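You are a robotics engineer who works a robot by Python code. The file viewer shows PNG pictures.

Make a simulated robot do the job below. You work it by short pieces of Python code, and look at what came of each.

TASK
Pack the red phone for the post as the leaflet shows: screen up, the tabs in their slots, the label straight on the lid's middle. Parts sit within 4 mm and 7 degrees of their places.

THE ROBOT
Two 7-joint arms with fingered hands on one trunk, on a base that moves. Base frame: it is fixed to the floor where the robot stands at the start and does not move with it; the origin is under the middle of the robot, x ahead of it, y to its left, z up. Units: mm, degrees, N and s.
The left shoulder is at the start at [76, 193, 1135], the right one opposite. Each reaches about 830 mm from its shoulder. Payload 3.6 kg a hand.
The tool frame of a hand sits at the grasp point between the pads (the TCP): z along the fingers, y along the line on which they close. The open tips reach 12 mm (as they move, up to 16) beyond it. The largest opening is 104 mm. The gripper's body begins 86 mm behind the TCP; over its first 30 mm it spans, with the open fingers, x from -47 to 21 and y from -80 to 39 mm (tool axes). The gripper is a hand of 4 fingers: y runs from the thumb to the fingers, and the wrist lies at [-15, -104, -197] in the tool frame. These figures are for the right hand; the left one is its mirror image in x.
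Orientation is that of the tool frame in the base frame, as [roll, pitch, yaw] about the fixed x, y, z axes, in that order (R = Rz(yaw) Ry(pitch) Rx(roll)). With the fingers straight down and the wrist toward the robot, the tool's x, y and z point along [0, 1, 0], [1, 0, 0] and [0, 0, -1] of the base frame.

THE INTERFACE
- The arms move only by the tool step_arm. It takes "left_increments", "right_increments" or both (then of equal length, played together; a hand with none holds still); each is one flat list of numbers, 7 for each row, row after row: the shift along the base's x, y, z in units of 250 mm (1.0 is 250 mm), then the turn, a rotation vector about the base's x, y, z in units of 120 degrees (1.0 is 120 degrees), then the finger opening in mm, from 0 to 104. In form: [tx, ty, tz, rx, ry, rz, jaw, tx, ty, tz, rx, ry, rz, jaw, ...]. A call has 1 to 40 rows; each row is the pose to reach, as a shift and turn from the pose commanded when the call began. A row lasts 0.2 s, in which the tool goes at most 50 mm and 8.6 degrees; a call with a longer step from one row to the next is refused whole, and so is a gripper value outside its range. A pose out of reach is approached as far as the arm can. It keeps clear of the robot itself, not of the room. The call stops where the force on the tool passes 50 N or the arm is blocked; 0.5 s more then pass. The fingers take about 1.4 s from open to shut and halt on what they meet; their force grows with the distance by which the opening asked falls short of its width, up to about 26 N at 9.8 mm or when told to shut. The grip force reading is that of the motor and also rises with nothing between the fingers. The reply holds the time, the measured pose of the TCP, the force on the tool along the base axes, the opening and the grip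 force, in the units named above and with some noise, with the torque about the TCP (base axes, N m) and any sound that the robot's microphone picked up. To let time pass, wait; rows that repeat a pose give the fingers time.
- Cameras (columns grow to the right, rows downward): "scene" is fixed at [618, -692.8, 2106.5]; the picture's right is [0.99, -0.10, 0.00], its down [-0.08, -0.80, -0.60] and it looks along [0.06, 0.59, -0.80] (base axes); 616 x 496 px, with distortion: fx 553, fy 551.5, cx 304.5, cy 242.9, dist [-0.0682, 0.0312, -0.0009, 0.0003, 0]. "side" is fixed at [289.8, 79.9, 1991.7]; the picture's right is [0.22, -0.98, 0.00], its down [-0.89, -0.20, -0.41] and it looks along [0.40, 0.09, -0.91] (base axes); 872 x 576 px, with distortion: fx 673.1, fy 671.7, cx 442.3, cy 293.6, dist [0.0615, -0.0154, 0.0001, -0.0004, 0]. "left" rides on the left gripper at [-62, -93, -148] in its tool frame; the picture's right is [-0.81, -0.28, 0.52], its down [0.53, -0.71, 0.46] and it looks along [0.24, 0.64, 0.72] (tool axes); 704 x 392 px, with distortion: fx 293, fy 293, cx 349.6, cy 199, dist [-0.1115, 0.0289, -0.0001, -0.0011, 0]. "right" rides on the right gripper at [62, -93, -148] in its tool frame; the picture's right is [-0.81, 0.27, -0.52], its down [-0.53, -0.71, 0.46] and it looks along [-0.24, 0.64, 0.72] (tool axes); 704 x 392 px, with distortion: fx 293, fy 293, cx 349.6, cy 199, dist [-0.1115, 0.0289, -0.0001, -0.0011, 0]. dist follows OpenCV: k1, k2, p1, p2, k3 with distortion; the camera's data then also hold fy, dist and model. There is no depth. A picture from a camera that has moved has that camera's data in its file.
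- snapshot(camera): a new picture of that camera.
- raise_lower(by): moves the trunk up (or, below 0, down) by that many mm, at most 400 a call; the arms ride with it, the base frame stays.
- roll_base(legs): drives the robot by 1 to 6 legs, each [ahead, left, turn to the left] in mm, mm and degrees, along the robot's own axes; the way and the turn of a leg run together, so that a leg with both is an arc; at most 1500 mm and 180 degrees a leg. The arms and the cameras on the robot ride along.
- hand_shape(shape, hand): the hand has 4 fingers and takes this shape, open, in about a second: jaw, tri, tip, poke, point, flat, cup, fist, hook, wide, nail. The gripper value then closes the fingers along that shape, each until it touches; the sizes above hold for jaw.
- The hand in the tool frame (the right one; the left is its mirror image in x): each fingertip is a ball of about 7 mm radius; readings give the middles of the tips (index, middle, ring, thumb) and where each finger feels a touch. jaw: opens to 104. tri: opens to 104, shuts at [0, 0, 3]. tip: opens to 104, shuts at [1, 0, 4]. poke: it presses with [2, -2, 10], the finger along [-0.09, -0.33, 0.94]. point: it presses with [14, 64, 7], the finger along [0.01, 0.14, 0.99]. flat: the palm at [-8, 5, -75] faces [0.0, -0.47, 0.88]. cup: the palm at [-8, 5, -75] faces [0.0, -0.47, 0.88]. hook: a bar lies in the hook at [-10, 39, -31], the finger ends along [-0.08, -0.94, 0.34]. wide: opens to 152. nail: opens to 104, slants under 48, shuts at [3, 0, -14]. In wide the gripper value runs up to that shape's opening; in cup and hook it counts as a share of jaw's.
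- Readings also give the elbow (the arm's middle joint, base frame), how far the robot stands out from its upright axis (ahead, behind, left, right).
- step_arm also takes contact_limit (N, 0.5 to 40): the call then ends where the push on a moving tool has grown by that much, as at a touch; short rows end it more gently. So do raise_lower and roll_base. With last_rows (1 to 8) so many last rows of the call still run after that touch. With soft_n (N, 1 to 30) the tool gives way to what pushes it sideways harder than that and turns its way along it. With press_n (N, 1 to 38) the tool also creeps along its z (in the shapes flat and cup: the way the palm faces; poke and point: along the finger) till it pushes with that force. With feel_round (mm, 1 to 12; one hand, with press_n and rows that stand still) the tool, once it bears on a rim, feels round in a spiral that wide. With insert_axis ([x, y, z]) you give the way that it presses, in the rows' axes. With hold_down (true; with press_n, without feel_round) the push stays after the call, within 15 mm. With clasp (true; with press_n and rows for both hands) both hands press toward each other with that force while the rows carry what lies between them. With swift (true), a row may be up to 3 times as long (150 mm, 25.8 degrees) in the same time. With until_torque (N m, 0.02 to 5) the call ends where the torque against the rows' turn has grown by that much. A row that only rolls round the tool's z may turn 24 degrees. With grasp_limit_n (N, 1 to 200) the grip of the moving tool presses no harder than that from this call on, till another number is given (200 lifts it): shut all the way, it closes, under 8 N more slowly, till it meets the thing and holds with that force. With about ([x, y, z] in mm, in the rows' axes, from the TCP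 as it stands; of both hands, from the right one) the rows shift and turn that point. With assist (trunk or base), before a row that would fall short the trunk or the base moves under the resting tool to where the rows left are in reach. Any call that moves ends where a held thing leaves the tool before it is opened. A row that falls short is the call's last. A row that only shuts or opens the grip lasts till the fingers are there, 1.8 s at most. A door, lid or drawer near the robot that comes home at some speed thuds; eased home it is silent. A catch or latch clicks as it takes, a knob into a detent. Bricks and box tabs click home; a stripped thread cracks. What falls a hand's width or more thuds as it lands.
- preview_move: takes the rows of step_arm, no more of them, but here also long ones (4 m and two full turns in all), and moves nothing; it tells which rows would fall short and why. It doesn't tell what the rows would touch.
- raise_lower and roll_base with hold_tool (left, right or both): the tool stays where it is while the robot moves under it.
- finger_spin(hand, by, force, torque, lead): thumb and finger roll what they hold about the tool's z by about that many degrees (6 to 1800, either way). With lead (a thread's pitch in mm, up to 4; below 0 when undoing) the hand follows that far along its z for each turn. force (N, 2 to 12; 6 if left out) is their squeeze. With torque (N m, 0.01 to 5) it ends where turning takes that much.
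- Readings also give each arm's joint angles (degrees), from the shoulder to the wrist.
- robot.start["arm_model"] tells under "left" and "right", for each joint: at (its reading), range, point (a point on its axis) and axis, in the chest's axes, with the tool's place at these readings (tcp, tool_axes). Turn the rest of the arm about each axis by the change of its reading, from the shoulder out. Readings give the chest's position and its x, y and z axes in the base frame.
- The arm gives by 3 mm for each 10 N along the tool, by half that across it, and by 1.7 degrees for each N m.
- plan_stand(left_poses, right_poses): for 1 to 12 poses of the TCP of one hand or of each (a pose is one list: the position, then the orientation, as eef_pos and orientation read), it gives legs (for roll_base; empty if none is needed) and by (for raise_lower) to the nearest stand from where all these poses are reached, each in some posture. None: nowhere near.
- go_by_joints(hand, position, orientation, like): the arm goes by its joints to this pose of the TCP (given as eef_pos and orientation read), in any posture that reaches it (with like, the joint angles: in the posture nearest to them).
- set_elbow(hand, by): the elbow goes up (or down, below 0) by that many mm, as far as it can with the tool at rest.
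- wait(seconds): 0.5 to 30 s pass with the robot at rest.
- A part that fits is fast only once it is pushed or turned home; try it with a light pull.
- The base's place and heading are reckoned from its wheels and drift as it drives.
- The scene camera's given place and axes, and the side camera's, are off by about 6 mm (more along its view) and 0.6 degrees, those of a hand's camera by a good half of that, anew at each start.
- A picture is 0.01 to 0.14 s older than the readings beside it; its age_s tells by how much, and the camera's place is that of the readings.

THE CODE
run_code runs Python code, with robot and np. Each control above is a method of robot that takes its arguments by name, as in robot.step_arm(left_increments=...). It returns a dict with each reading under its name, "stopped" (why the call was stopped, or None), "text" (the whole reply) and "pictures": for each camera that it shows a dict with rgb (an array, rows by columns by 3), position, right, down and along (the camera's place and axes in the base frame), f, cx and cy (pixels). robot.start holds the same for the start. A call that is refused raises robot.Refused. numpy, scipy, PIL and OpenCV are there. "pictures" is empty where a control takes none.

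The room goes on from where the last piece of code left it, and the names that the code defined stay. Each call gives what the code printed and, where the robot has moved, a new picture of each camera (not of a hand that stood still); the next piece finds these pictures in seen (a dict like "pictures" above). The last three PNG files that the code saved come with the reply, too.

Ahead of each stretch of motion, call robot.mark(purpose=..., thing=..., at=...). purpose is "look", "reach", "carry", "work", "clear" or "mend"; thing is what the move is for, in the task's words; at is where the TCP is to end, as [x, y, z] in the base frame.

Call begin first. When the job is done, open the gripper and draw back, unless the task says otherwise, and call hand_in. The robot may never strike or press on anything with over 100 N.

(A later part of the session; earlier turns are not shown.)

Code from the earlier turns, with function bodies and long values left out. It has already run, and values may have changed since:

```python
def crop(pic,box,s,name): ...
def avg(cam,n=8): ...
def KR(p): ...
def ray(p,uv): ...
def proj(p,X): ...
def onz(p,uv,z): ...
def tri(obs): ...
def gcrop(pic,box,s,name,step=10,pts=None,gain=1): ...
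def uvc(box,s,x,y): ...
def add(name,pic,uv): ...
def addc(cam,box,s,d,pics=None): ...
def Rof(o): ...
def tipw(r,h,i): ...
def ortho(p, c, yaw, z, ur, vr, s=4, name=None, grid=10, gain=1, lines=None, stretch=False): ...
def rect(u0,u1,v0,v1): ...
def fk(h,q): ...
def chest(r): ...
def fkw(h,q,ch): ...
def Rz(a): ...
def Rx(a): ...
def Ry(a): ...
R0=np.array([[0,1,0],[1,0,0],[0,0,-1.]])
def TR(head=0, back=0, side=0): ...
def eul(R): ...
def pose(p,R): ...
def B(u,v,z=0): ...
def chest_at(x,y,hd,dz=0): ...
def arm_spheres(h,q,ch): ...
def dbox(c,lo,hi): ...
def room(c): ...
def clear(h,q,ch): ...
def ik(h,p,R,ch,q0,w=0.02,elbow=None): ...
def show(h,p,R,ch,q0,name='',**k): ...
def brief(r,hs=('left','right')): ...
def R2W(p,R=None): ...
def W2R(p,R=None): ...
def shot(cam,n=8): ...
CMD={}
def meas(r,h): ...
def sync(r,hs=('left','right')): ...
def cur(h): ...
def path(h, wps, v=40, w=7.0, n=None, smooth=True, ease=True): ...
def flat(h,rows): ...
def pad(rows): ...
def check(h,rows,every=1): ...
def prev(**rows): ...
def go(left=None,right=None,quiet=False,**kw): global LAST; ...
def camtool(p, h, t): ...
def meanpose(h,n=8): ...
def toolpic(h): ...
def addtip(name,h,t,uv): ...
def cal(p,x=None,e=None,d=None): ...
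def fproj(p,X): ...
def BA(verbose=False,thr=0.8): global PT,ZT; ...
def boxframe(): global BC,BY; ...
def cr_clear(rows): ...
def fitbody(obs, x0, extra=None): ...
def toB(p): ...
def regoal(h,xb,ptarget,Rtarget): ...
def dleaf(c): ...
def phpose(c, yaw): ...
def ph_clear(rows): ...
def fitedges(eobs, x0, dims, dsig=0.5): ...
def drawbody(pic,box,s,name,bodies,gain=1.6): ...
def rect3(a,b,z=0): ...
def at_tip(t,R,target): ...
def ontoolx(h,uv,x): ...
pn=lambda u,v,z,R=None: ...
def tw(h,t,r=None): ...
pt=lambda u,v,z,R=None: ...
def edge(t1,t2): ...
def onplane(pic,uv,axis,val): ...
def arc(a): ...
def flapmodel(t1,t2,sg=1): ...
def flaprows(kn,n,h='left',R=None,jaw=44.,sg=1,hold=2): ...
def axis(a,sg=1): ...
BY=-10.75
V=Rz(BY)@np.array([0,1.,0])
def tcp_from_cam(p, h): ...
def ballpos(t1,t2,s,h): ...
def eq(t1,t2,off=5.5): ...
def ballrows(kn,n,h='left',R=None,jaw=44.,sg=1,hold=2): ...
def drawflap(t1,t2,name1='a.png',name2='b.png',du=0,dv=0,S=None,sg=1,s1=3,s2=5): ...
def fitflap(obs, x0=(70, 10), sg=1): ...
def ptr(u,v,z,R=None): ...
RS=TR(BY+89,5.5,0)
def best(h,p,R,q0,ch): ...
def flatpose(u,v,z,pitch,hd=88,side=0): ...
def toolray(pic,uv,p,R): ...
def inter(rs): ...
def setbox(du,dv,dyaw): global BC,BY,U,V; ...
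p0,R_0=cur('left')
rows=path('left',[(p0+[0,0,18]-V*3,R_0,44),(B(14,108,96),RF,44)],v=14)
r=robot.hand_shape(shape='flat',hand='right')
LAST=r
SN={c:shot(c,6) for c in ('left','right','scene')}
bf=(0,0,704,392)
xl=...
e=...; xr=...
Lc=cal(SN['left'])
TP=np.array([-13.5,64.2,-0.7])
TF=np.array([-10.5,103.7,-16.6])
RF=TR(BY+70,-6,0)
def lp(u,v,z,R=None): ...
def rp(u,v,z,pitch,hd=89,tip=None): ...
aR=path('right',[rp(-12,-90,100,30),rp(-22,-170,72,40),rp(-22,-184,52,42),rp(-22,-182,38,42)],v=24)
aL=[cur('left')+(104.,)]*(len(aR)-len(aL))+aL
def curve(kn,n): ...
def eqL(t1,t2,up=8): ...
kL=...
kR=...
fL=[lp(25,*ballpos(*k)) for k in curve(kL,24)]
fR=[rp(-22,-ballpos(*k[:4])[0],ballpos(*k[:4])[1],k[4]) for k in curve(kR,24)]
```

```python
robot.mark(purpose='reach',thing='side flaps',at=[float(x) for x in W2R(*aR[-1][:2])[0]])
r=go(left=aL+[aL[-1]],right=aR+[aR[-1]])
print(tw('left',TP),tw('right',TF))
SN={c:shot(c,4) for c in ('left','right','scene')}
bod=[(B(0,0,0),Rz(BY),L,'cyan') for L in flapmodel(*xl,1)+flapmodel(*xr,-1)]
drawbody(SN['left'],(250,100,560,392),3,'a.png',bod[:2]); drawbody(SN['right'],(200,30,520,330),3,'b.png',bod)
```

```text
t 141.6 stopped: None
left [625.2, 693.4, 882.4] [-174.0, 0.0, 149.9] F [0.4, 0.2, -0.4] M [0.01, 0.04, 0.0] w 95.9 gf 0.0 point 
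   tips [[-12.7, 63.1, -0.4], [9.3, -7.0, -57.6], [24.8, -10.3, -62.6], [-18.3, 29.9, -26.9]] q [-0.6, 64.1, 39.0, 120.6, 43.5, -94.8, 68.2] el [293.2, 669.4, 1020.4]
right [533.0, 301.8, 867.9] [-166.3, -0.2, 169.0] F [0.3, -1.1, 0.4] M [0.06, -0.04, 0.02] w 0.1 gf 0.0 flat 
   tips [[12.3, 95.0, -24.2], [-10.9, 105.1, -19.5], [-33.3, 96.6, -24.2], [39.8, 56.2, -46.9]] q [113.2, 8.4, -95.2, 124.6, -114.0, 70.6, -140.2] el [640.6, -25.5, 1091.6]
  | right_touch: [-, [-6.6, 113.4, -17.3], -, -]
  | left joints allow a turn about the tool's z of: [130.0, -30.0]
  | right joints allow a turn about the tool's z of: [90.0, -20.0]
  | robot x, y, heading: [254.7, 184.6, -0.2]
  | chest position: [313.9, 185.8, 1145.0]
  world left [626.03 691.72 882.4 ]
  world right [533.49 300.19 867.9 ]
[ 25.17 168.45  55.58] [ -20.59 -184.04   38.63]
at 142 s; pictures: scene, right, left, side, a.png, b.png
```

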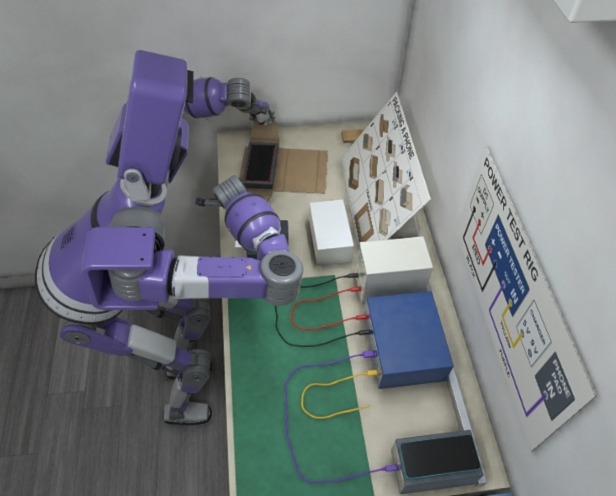

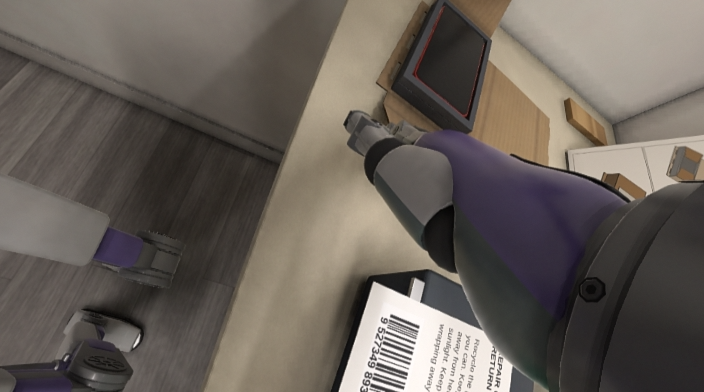

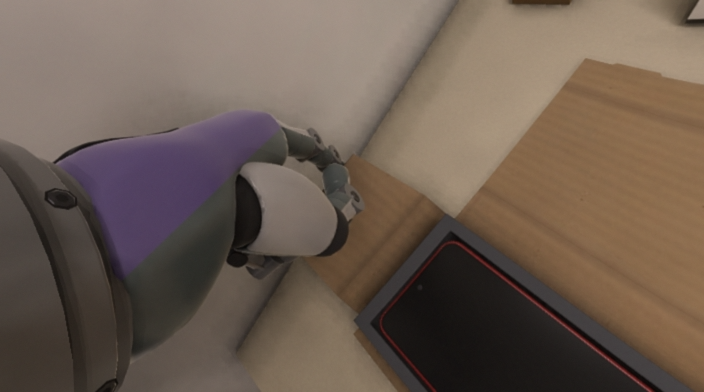

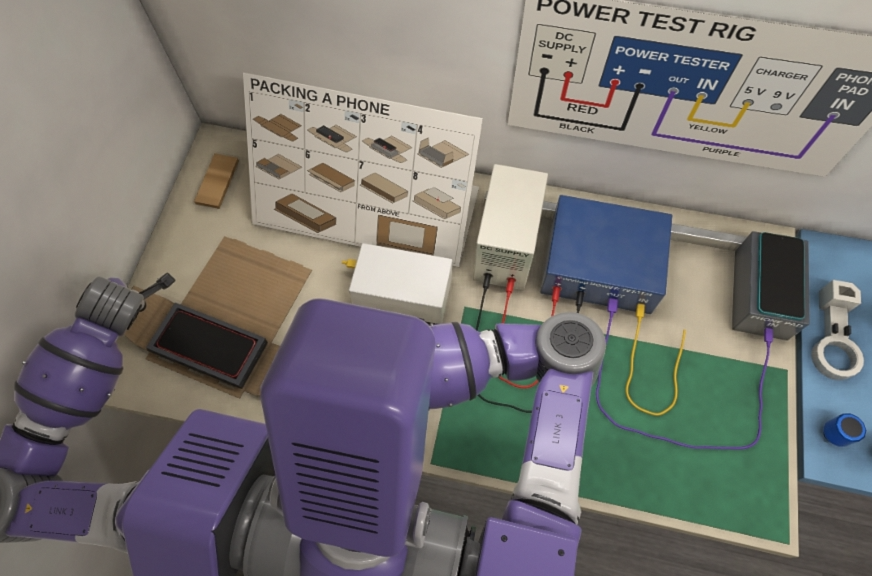

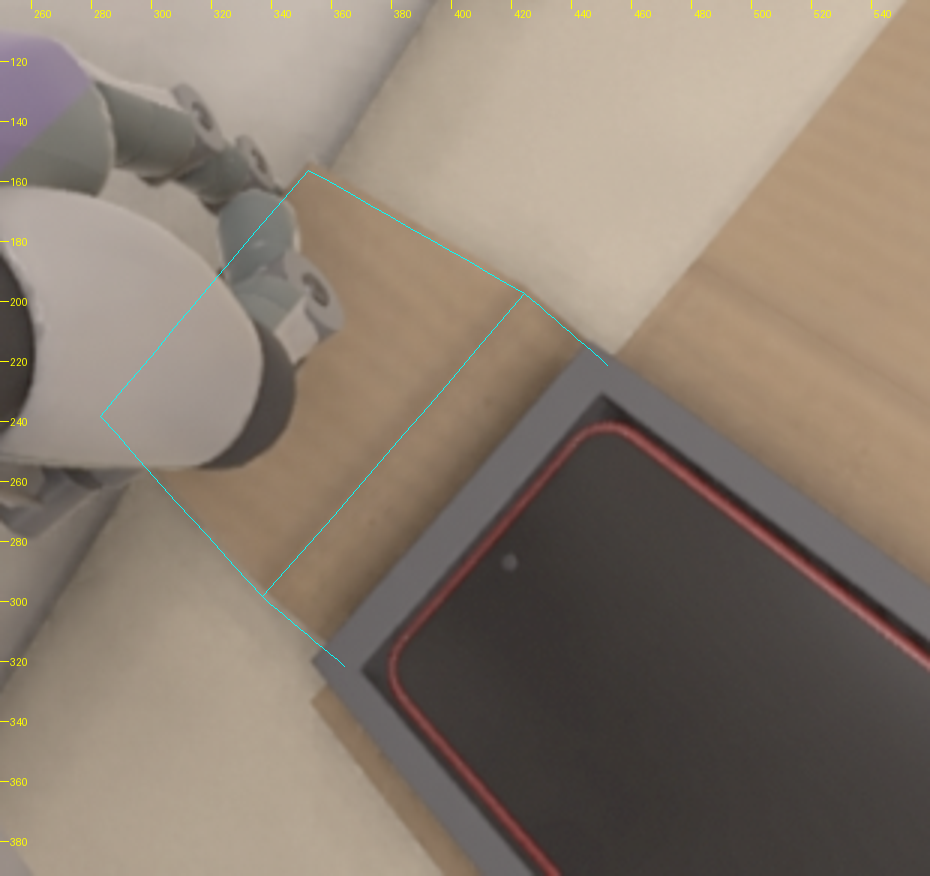

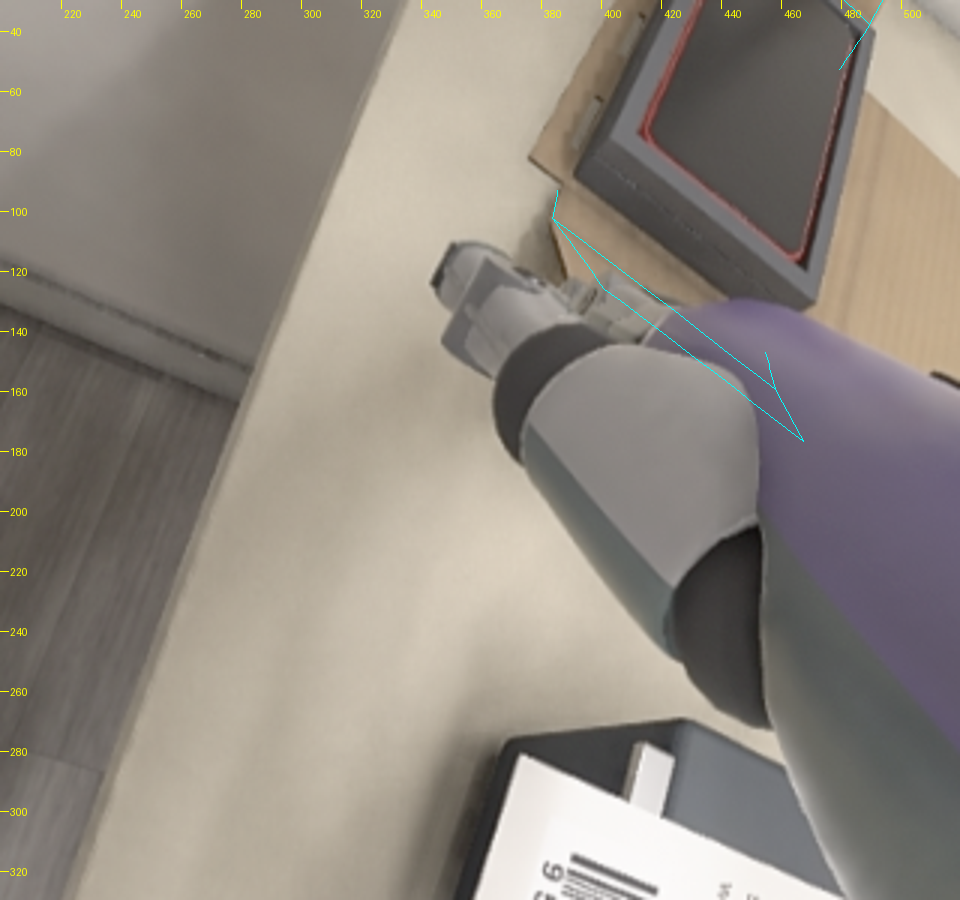

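```python
TF=np.array([-10.9,105.1,-19.5]); TRG=np.array([-33.3,96.6,-24.2])
print(tw('right',TF), tw('right',[-6.6,113.4,-17.3]))
rows=[rp(-22,-186,40,42),rp(-22,-190,36,42),rp(-22,-189,30,42),rp(-22,-184,29,42)]
robot.mark(purpose='mend',thing='right side flap',at=[float(x) for x in W2R(*rows[-1][:2])[0]])
r=go(right=rows+[rows[-1]])
print(tw('right',TF))
SN={c:shot(c,4) for c in ('right','side')}
drawbody(SN['right'],(330,40,480,190),6,'b.png',bod)
drawbody(SN['side'],(200,320,300,420),8,'a.png',bod)
```

```text
[ -20.14 -182.     41.11] [ -24.31 -174.37   37.02]
t 143.5 stopped: None
right [531.6, 298.6, 856.4] [-166.3, -0.1, 169.0] F [-0.5, 0.0, 0.3] M [-0.01, 0.0, -0.02] w 0.1 gf 0.1 flat 
   tips [[12.3, 95.0, -24.2], [-11.0, 106.5, -20.2], [-33.3, 96.6, -24.2], [39.8, 56.2, -46.9]] q [112.1, 9.0, -96.5, 125.1, -115.9, 70.1, -140.0] el [641.4, -29.4, 1085.4]
  | right joints allow a turn about the tool's z of: [90.0, -20.0]
  | robot x, y, heading: [254.7, 184.6, -0.2]
  | chest position: [313.9, 185.9, 1145.0]
  world right [532.09 297.   856.4 ]
[ -20.96 -185.39   29.63]
at 144 s; pictures: scene, right, side, b.png, a.png
```

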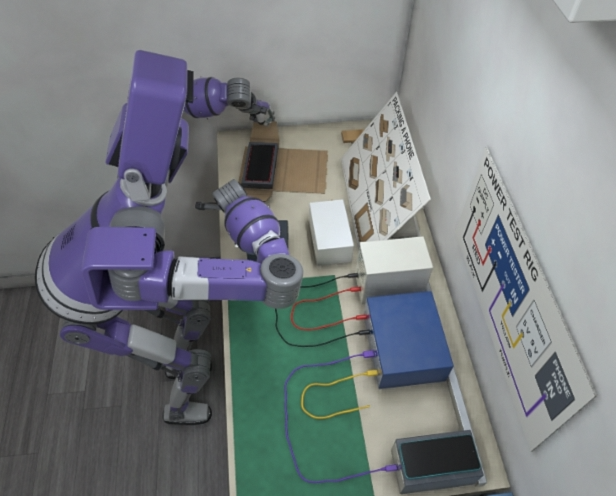

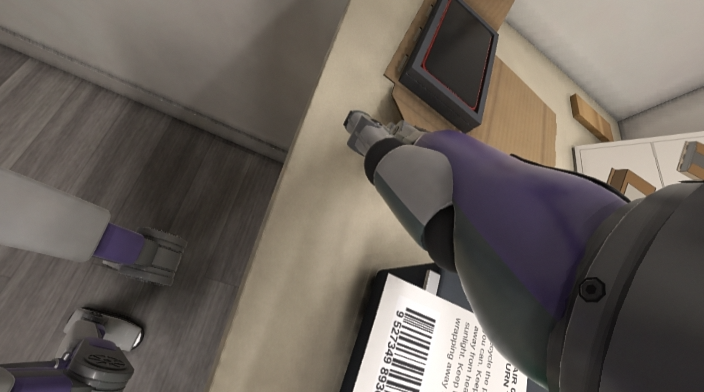

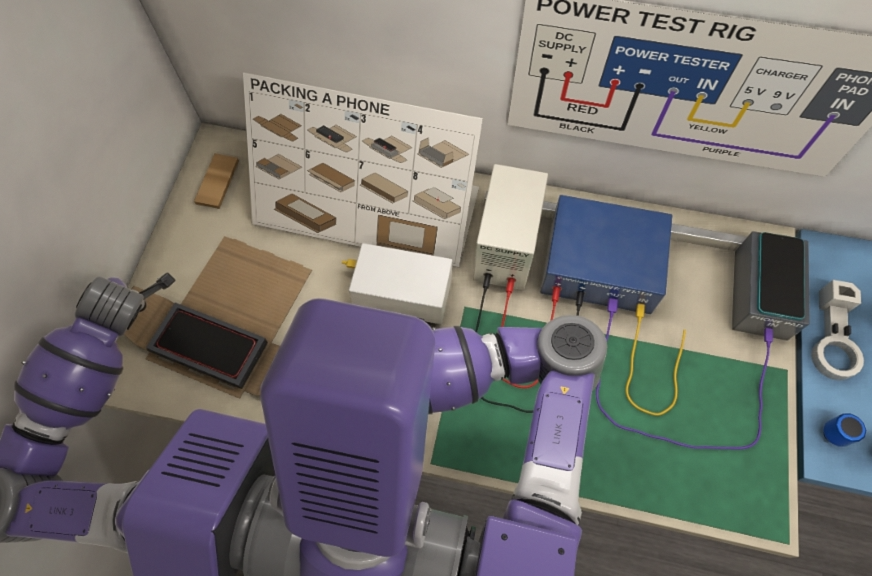

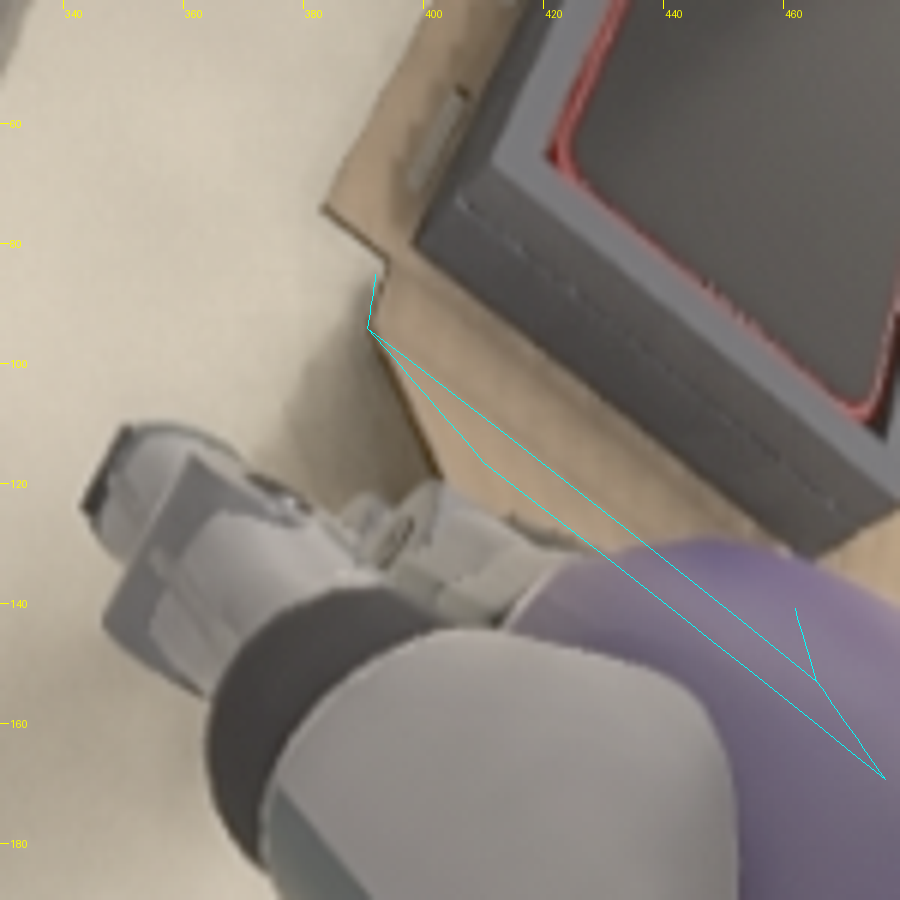

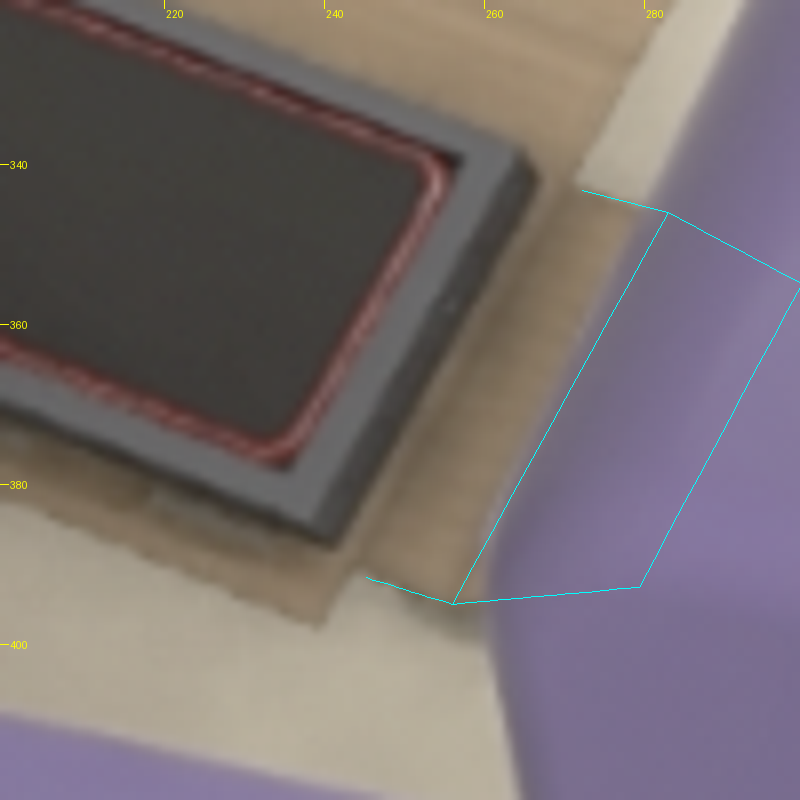

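```python
cols=['cyan','yellow','red','white']
bd=[(B(0,2,0),Rz(BY),flapmodel(a,b,-1)[0],c) for (a,b),c in zip([(22,10),(19,9),(16,8),(13,7)],cols)]
print([edge(a,b) for a,b in [(22,10),(19,9),(16,8),(13,7)]])
drawbody(SN['right'],(370,60,430,130),14,'b.png',bd+[(B(0,2,0),Rz(BY),[(-49.5,96,0),(-64,96,0),(-64,-96,0),(-49.5,-96,0)],'white')])
Sc=shot('scene',8)
drawbody(Sc,(230,165,300,215),14,'a.png',bd)
```

```text
[array([172.92,  41.91]), array([175.51,  36.96]), array([177.77,  31.85]), array([179.69,  26.59])]
at 144 s; pictures: b.png, a.png
```

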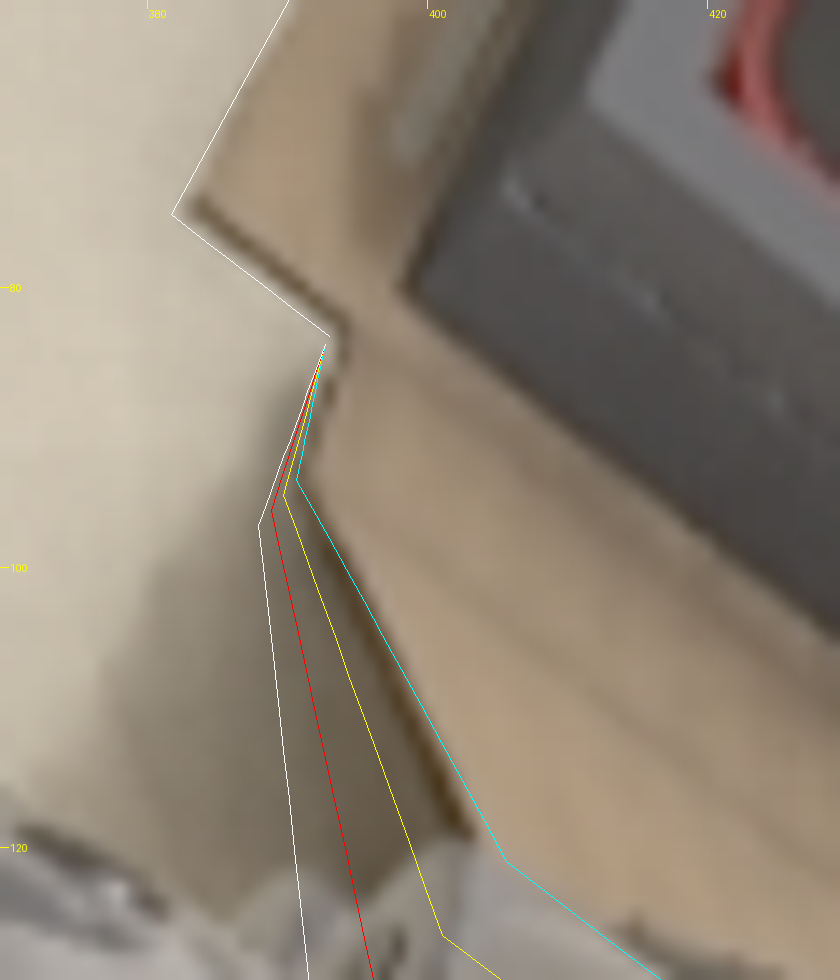

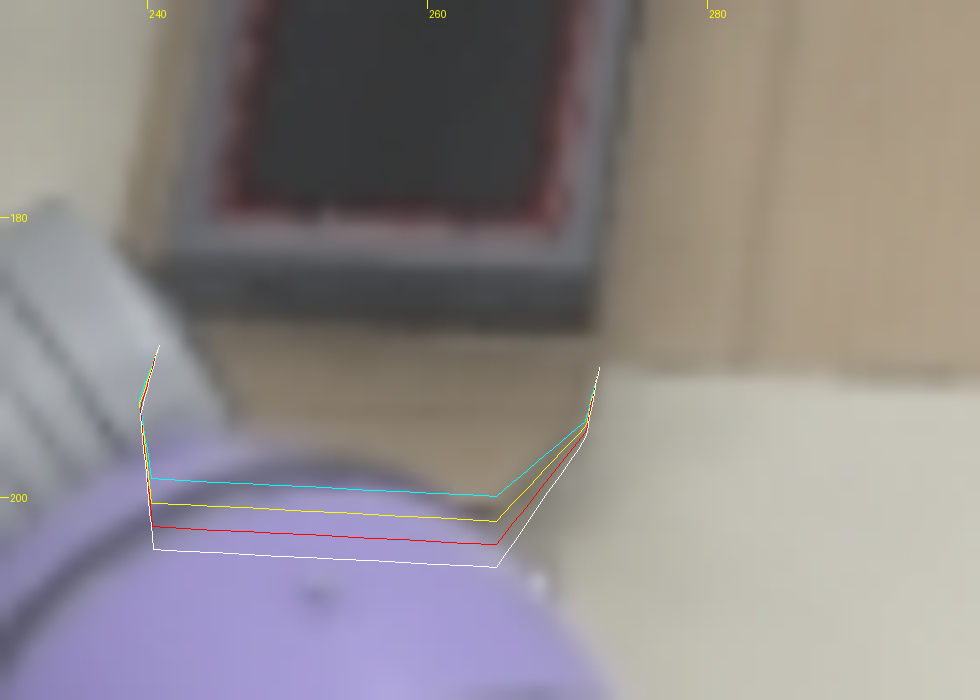

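```python
setbox(0,2,0)
kR=[(20,9,66,13,42),(40,17,55,9.5,40),(59,24,52,9.5,36),(76,32,50,10,32),(91,42,48,10,29),(92,60,46,9,26),(92,76,45,8.5,24),(91,90,45,9.5,22)]
cL=curve(kL,26); cR=curve(kR,26)
fL=[lp(25,165,54.5)]+[lp(25,*ballpos(*k)) for k in cL]
fR=[rp(-22,-180,29.5,42)]+[rp(-22,-ballpos(*k[:4])[0],ballpos(*k[:4])[1],k[4]) for k in cR]
print([toB(b[0]+b[1]@TF).round(0)[1:] for b in fR[:6]])
prev(left=fL,right=fR)
robot.mark(purpose='work',thing='side walls and flaps',at=[float(x) for x in W2R(*fL[-1][:2])[0]])
r=go(left=fL+[fL[-1]]*2,right=fR+[fR[-1]]*2)
print(tw('left',TP),tw('right',TF),r.get('left_mean force'),r.get('right_mean force'))
SN={c:shot(c,4) for c in ('left','right','side')}
bod=[(B(0,0,0),Rz(BY),L,'cyan') for L in flapmodel(91,90,1)+flapmodel(91,90,-1)]
drawbody(SN['left'],(200,60,704,392),2.5,'a.png',bod); drawbody(SN['right'],(200,30,520,330),3,'b.png',bod)
drawbody(SN['side'],(120,230,330,420),5,'c.png',bod)
```

```text
[616.25 580.61 820.8 ] -9.95
[array([-180.,   30.]), array([-178.,   39.]), array([-170.,   47.]), array([-161.,   54.]), array([-153.,   60.]), array([-146.,   65.])]
left rows 27 min clearance (31, 'el', 'wall') max ik err 0.0 end q [   2.   70.   22.  139.   41. -102.   94.] elbow [ 312.  675. 1037.]
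right rows 27 min clearance (2, 'h3', 'printer') max ik err 0.0 end q [ 101.   -2.  -98.  107. -137.   53. -139.] elbow [ 622.   31. 1028.]
every row is in reach
left fingertips at the last pose, as now bent (base frame): [[648.0, 630.0, 855.0], [596.0, 587.0, 920.0], [582.0, 592.0, 926.0], [637.0, 602.0, 886.0]]
right fingertips at the last pose, as now bent (base frame): [[561.0, 529.0, 860.0], [586.0, 535.0, 857.0], [605.0, 521.0, 860.0], [526.0, 492.0, 879.0]]
t 149.6 stopped: None
left [605.3, 582.1, 862.1] [-174.1, 0.1, 149.9] F [0.1, -0.6, 0.8] M [0.05, -0.05, -0.02] w 0.0 gf 0.1 point 
   tips [[-14.3, 62.5, 1.1], [9.3, -7.0, -57.6], [24.8, -10.3, -62.6], [-18.3, 29.9, -26.9]] q [1.4, 69.7, 23.1, 138.7, 41.2, -101.5, 93.2] el [309.8, 676.5, 1036.3]
right [556.2, 433.8, 825.9] [173.6, -0.2, 169.3] F [-0.3, 0.6, 0.6] M [0.11, -0.01, 0.05] w 0.1 gf 0.1 flat 
   tips [[12.3, 95.0, -24.2], [-10.6, 105.8, -18.2], [-33.3, 96.6, -24.2], [39.8, 56.2, -46.9]] q [99.4, -1.4, -96.8, 107.4, -137.2, 54.2, -141.5] el [618.6, 23.9, 1021.9]
  | left_touch: [[-13.6, 63.7, 6.8], -, -, -]
  | right_touch: [-, [-9.7, 106.1, -13.1], -, -]
  | left joints allow a turn about the tool's z of: [260.0, -30.0]
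  | right joints allow a turn about the tool's z of: [80.0, -20.0]
  | robot x, y, heading: [254.7, 184.6, -0.2]
  | chest position: [314.1, 186.5, 1145.1]
  world left [606.03 580.43 862.1 ]
  world right [556.8  432.17 825.9 ]
[24.72 53.39 35.42] [-20.47 -54.37  36.15] [-0.31, -0.03, 0.98] [0.19, 0.34, 1.29]
at 150 s; pictures: scene, right, left, side, a.png, b.png, c.png
```

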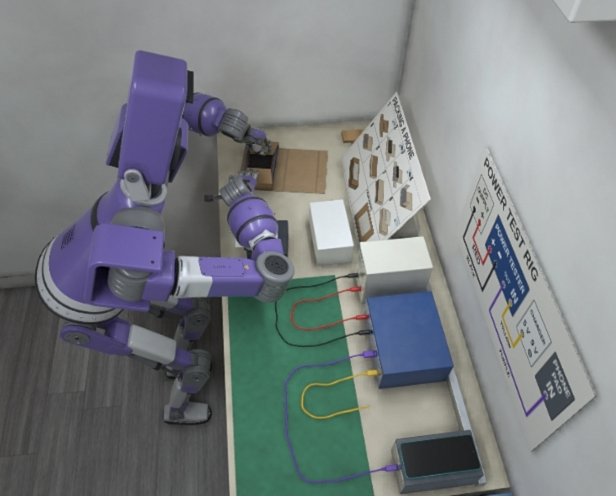

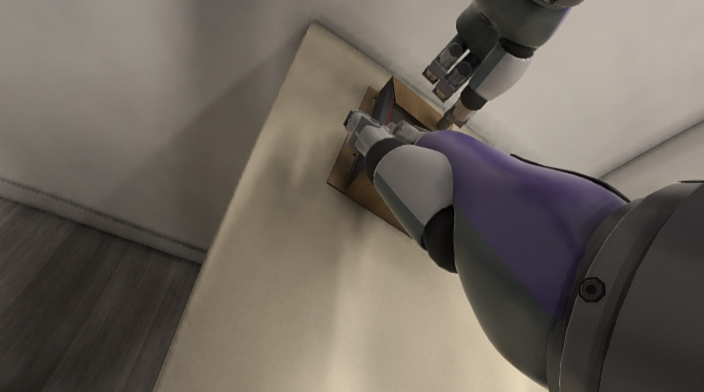

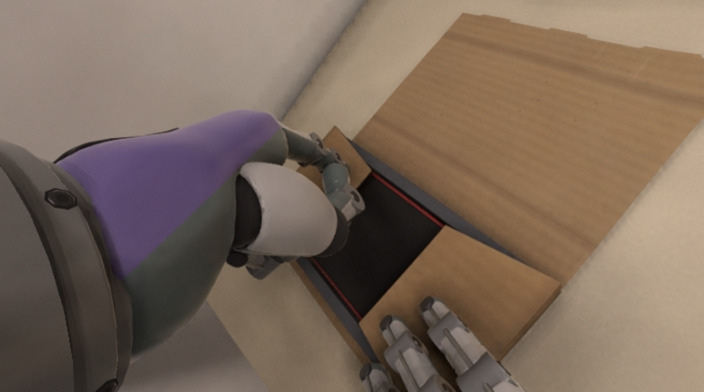

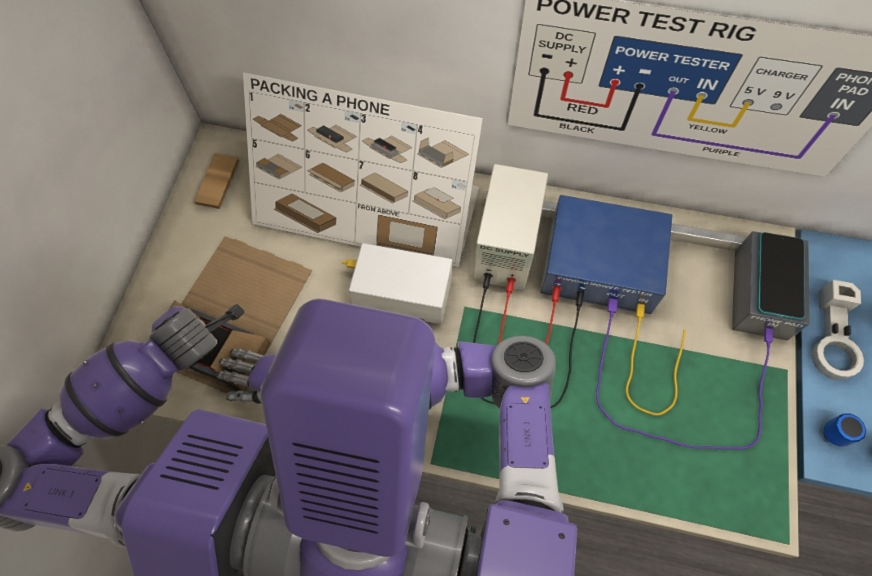

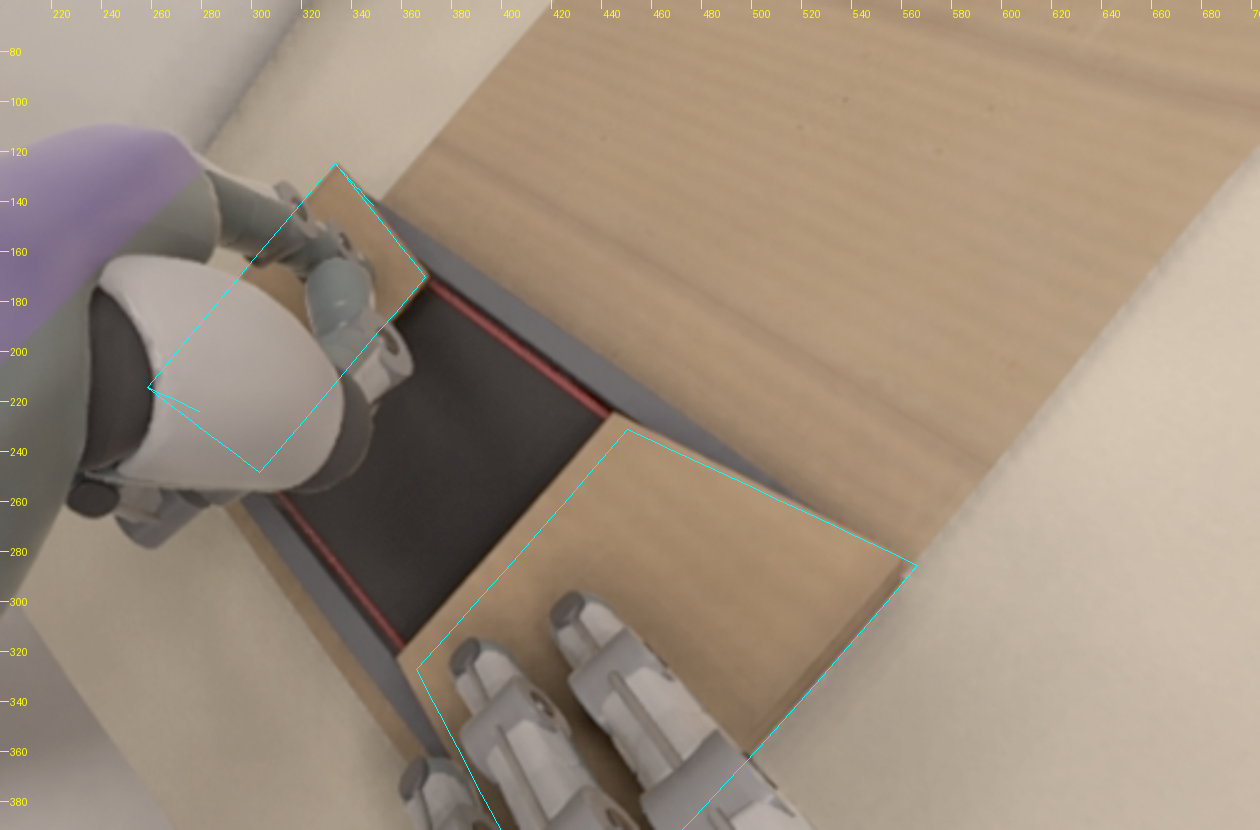

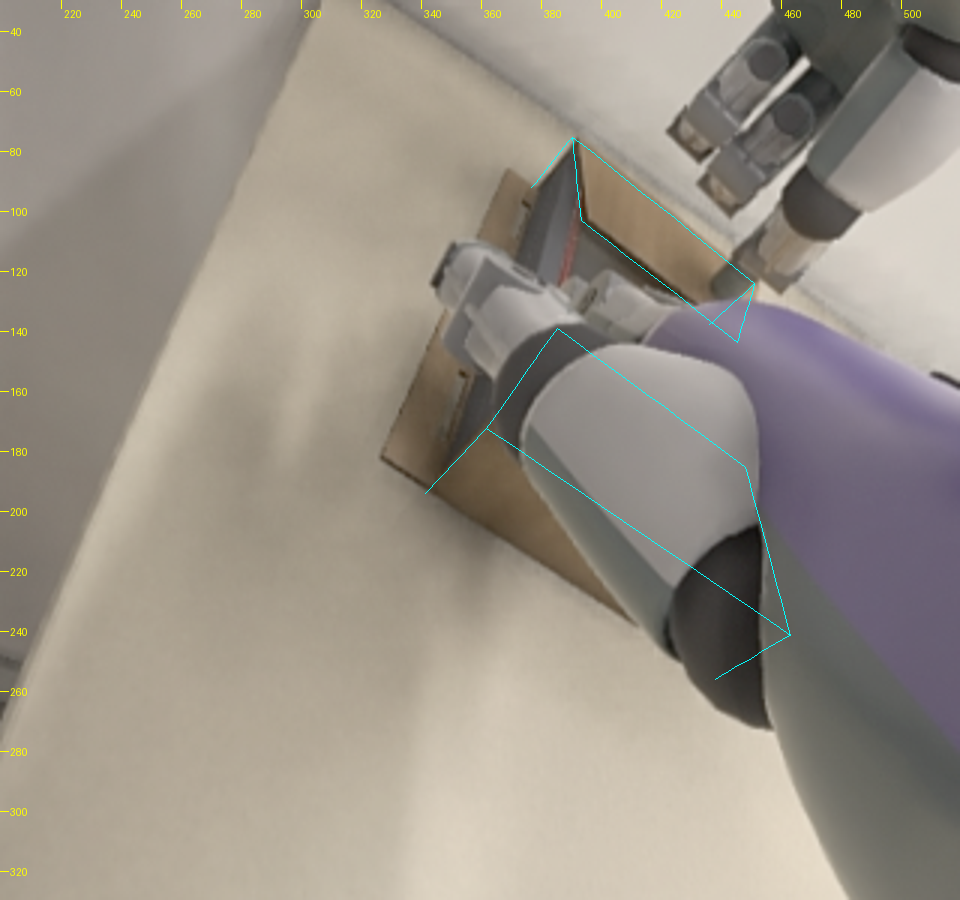

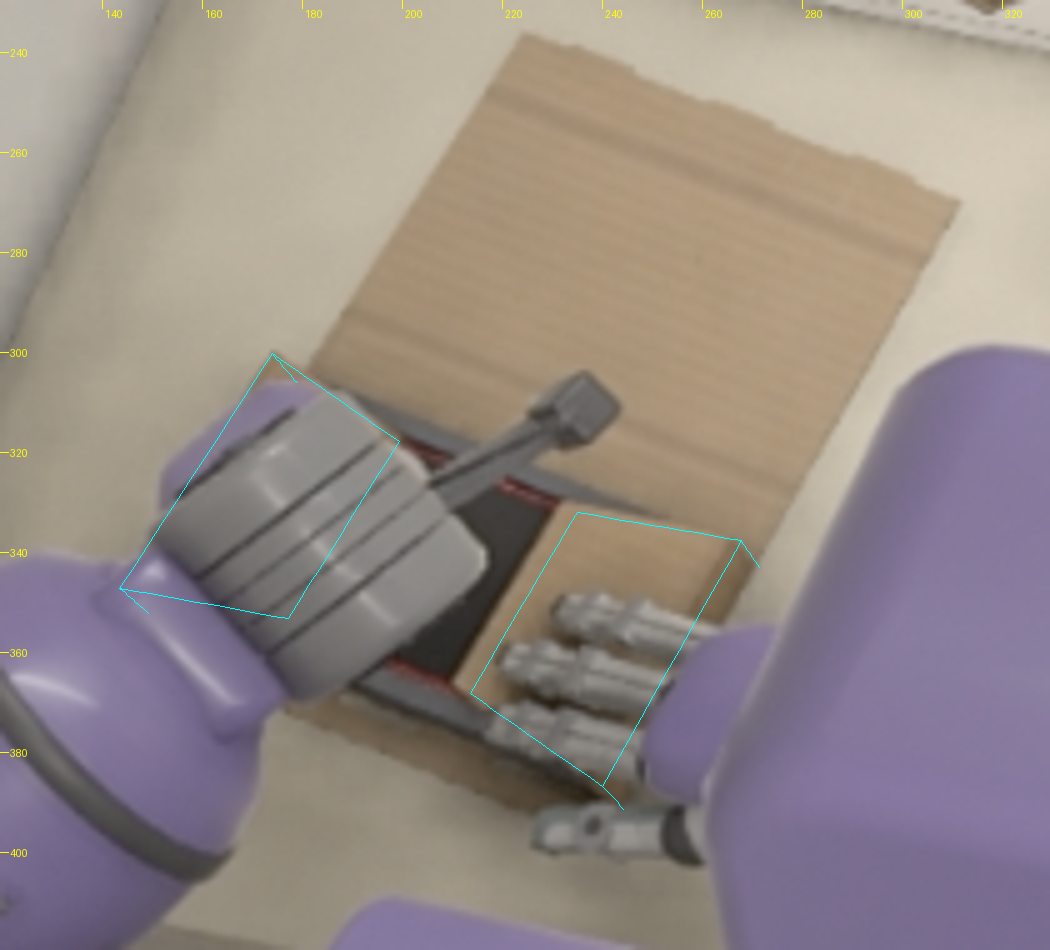

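```python
def rp2(u,v,z,pitch,roll=0,hd=89,tip=None):
    R=Rz(BY+hd)@Ry(pitch)@Rx(roll)@Ry(-28)@R0; return (at_tip(TRG if tip is None else tip,R,B(u,v,z)),R,104.)
x=rp2(-25,50,35,14,5)
print([toB(x[0]+x[1]@np.array(t)).round(1) for t in LAST['right_fingertips']], toB(x[0]+x[1]@np.array([-8,5,-75])).round(0))
print(tw('right',TRG))
sR=path('right',[rp2(-8,-40,42,20,1),rp2(-22,5,42,17,4),rp2(-25,44,41,15,5),rp2(-25,51,37,14,5)],v=9)
sL=path('left',[lp(26,55,34.5,TR(BY+70,-24,0))],w=3,n=7)
prev(left=sL,right=sR)
for a in sR: print([toB(a[0]+a[1]@np.array(t)).round(0) for t in LAST['right_fingertips'][1:3]])
```

```text
[array([-70.5,  50.2,  38.5]), array([-47.5,  61.3,  33.3]), array([-25.,  50.,  35.]), array([-98.5,   8.1,  53.4])] [-52. -50.  64.]
[  1.81 -63.65  39.8 ]
left rows 15 min clearance (29, 'el', 'wall') max ik err 0.0 end q [   8.   71.   28.  125.   64. -102.   83.] elbow [ 324.  678. 1042.]
right rows 15 min clearance (9, 'ball', 'printer') max ik err 0.0 end q [  92.  -19.  -97.   83. -141.   43. -142.] elbow [581. 119. 994.]
every row is in reach
left fingertips at the last pose, as now bent (base frame): [[649.0, 629.0, 855.0], [609.0, 607.0, 936.0], [596.0, 614.0, 942.0], [644.0, 612.0, 893.0]]
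right fingertips at the last pose, as now bent (base frame): [[556.0, 644.0, 862.0], [580.0, 650.0, 857.0], [600.0, 636.0, 858.0], [520.0, 606.0, 877.0]]
[array([-24., -46.,  35.]), array([ -2., -56.,  40.])]
[array([-27., -39.,  36.]), array([ -4., -49.,  41.])]
[array([-30., -31.,  37.]), array([ -7., -41.,  42.])]
[array([-33., -23.,  38.]), array([-10., -34.,  42.])]
[array([-35., -15.,  38.]), array([-12., -26.,  42.])]
[array([-37.,  -7.,  39.]), array([-15., -18.,  42.])]
[array([-40.,   1.,  39.]), array([-17., -10.,  42.])]
[array([-42.,   9.,  39.]), array([-20.,  -2.,  42.])]
[array([-44.,  17.,  39.]), array([-22.,   6.,  42.])]
[array([-45.,  26.,  39.]), array([-23.,  15.,  42.])]
[array([-46.,  34.,  39.]), array([-23.,  23.,  42.])]
[array([-47.,  43.,  39.]), array([-24.,  32.,  41.])]
[array([-47.,  51.,  39.]), array([-25.,  40.,  40.])]
[array([-47.,  58.,  37.]), array([-25.,  47.,  39.])]
[array([-48.,  62.,  35.]), array([-25.,  51.,  37.])]
at 150 s; pictures: scene, side
```

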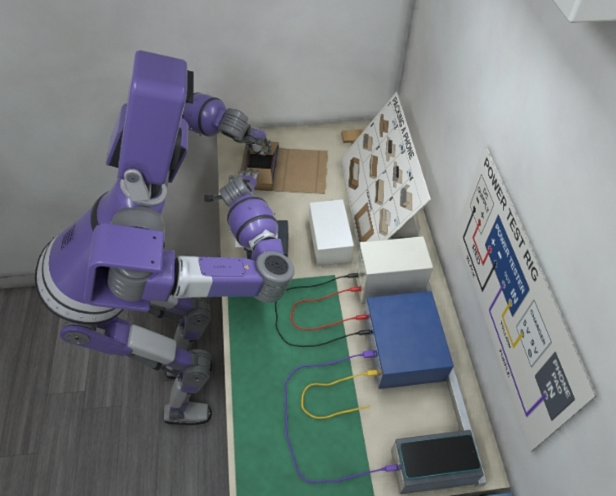

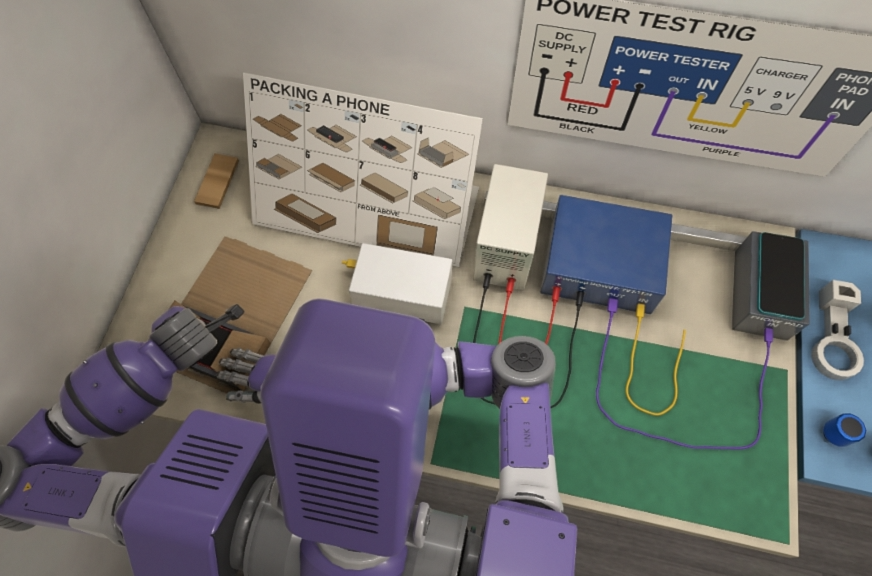

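```python
sR=path('right',[rp2(-8,-40,42,21,1),rp2(-21,5,43,18,4),rp2(-24,44,42,17,5),rp2(-24,51,37,16.5,6)],v=9)
prev(left=sL,right=sR)
robot.mark(purpose='work',thing='side flaps',at=[float(x) for x in W2R(*sR[-1][:2])[0]])
r=go(left=sL,right=sR+[sR[-1]]*2)
print(tw('left',TP),tw('right',TRG),r.get('left_mean force'),r.get('right_mean force'))
print(clear('right',np.array(r['right_joint angles']),chest(r)))
SN={c:shot(c,4) for c in ('left','right','side','scene')}
drawbody(SN['left'],(200,60,704,392),2.5,'a.png',bod); drawbody(SN['scene'],(200,100,340,260),6,'b.png',[])
drawbody(SN['side'],(120,230,330,420),5,'c.png',bod)
```

```text
left rows 15 min clearance (29, 'el', 'wall') max ik err 0.0 end q [   8.   71.   28.  125.   64. -102.   83.] elbow [ 324.  678. 1042.]
right rows 15 min clearance (19, 'ball', 'printer') max ik err 0.0 end q [  93.  -19.  -96.   82. -137.   45. -143.] elbow [ 583.  124. 1002.]
every row is in reach
left fingertips at the last pose, as now bent (base frame): [[649.0, 629.0, 855.0], [609.0, 607.0, 936.0], [596.0, 614.0, 942.0], [644.0, 612.0, 893.0]]
right fingertips at the last pose, as now bent (base frame): [[557.0, 644.0, 862.0], [581.0, 650.0, 857.0], [601.0, 635.0, 858.0], [522.0, 607.0, 880.0]]
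t 153.2 stopped: None
left [607.7, 586.3, 880.4] [-156.2, 0.2, 149.8] F [-0.1, -0.5, 0.9] M [-0.01, -0.03, 0.0] w 96.2 gf 0.0 point 
   tips [[-13.7, 62.1, 0.6], [9.3, -7.0, -57.6], [24.8, -10.3, -62.6], [-18.3, 29.9, -26.9]] q [7.5, 69.8, 28.9, 125.7, 63.8, -102.6, 82.4] el [318.1, 676.4, 1039.3]
right [543.9, 554.2, 819.0] [168.6, -5.8, 167.7] F [0.1, 0.8, -0.4] M [0.01, -0.03, -0.01] w 0.1 gf 0.0 flat 
   tips [[12.3, 95.0, -24.2], [-10.0, 106.2, -20.1], [-33.3, 96.6, -24.2], [39.8, 56.2, -46.9]] q [91.0, -19.2, -94.3, 82.1, -137.7, 46.3, -145.9] el [577.4, 121.3, 992.7]
  | left_touch: [[-10.8, 68.7, 5.7], -, -, -]
  | left joints allow a turn about the tool's z of: [170.0, -140.0]
  | right joints allow a turn about the tool's z of: [30.0, -10.0]
  | robot x, y, heading: [254.7, 184.6, -0.2]
  | chest position: [314.1, 186.5, 1145.6]
  world left [608.44 584.63 880.4 ]
  world right [544.61 552.59 819.  ]
[24.83 53.25 34.38] [-24.54  48.28  37.43] [0.02, 0.17, 0.71] [0.18, 0.14, -0.21]
[(16, 'ball', 'printer'), (32, 'fa', 'printer'), (35, 'h3', 'table')]
at 153 s; pictures: scene, right, left, side, a.png, b.png, c.png
```

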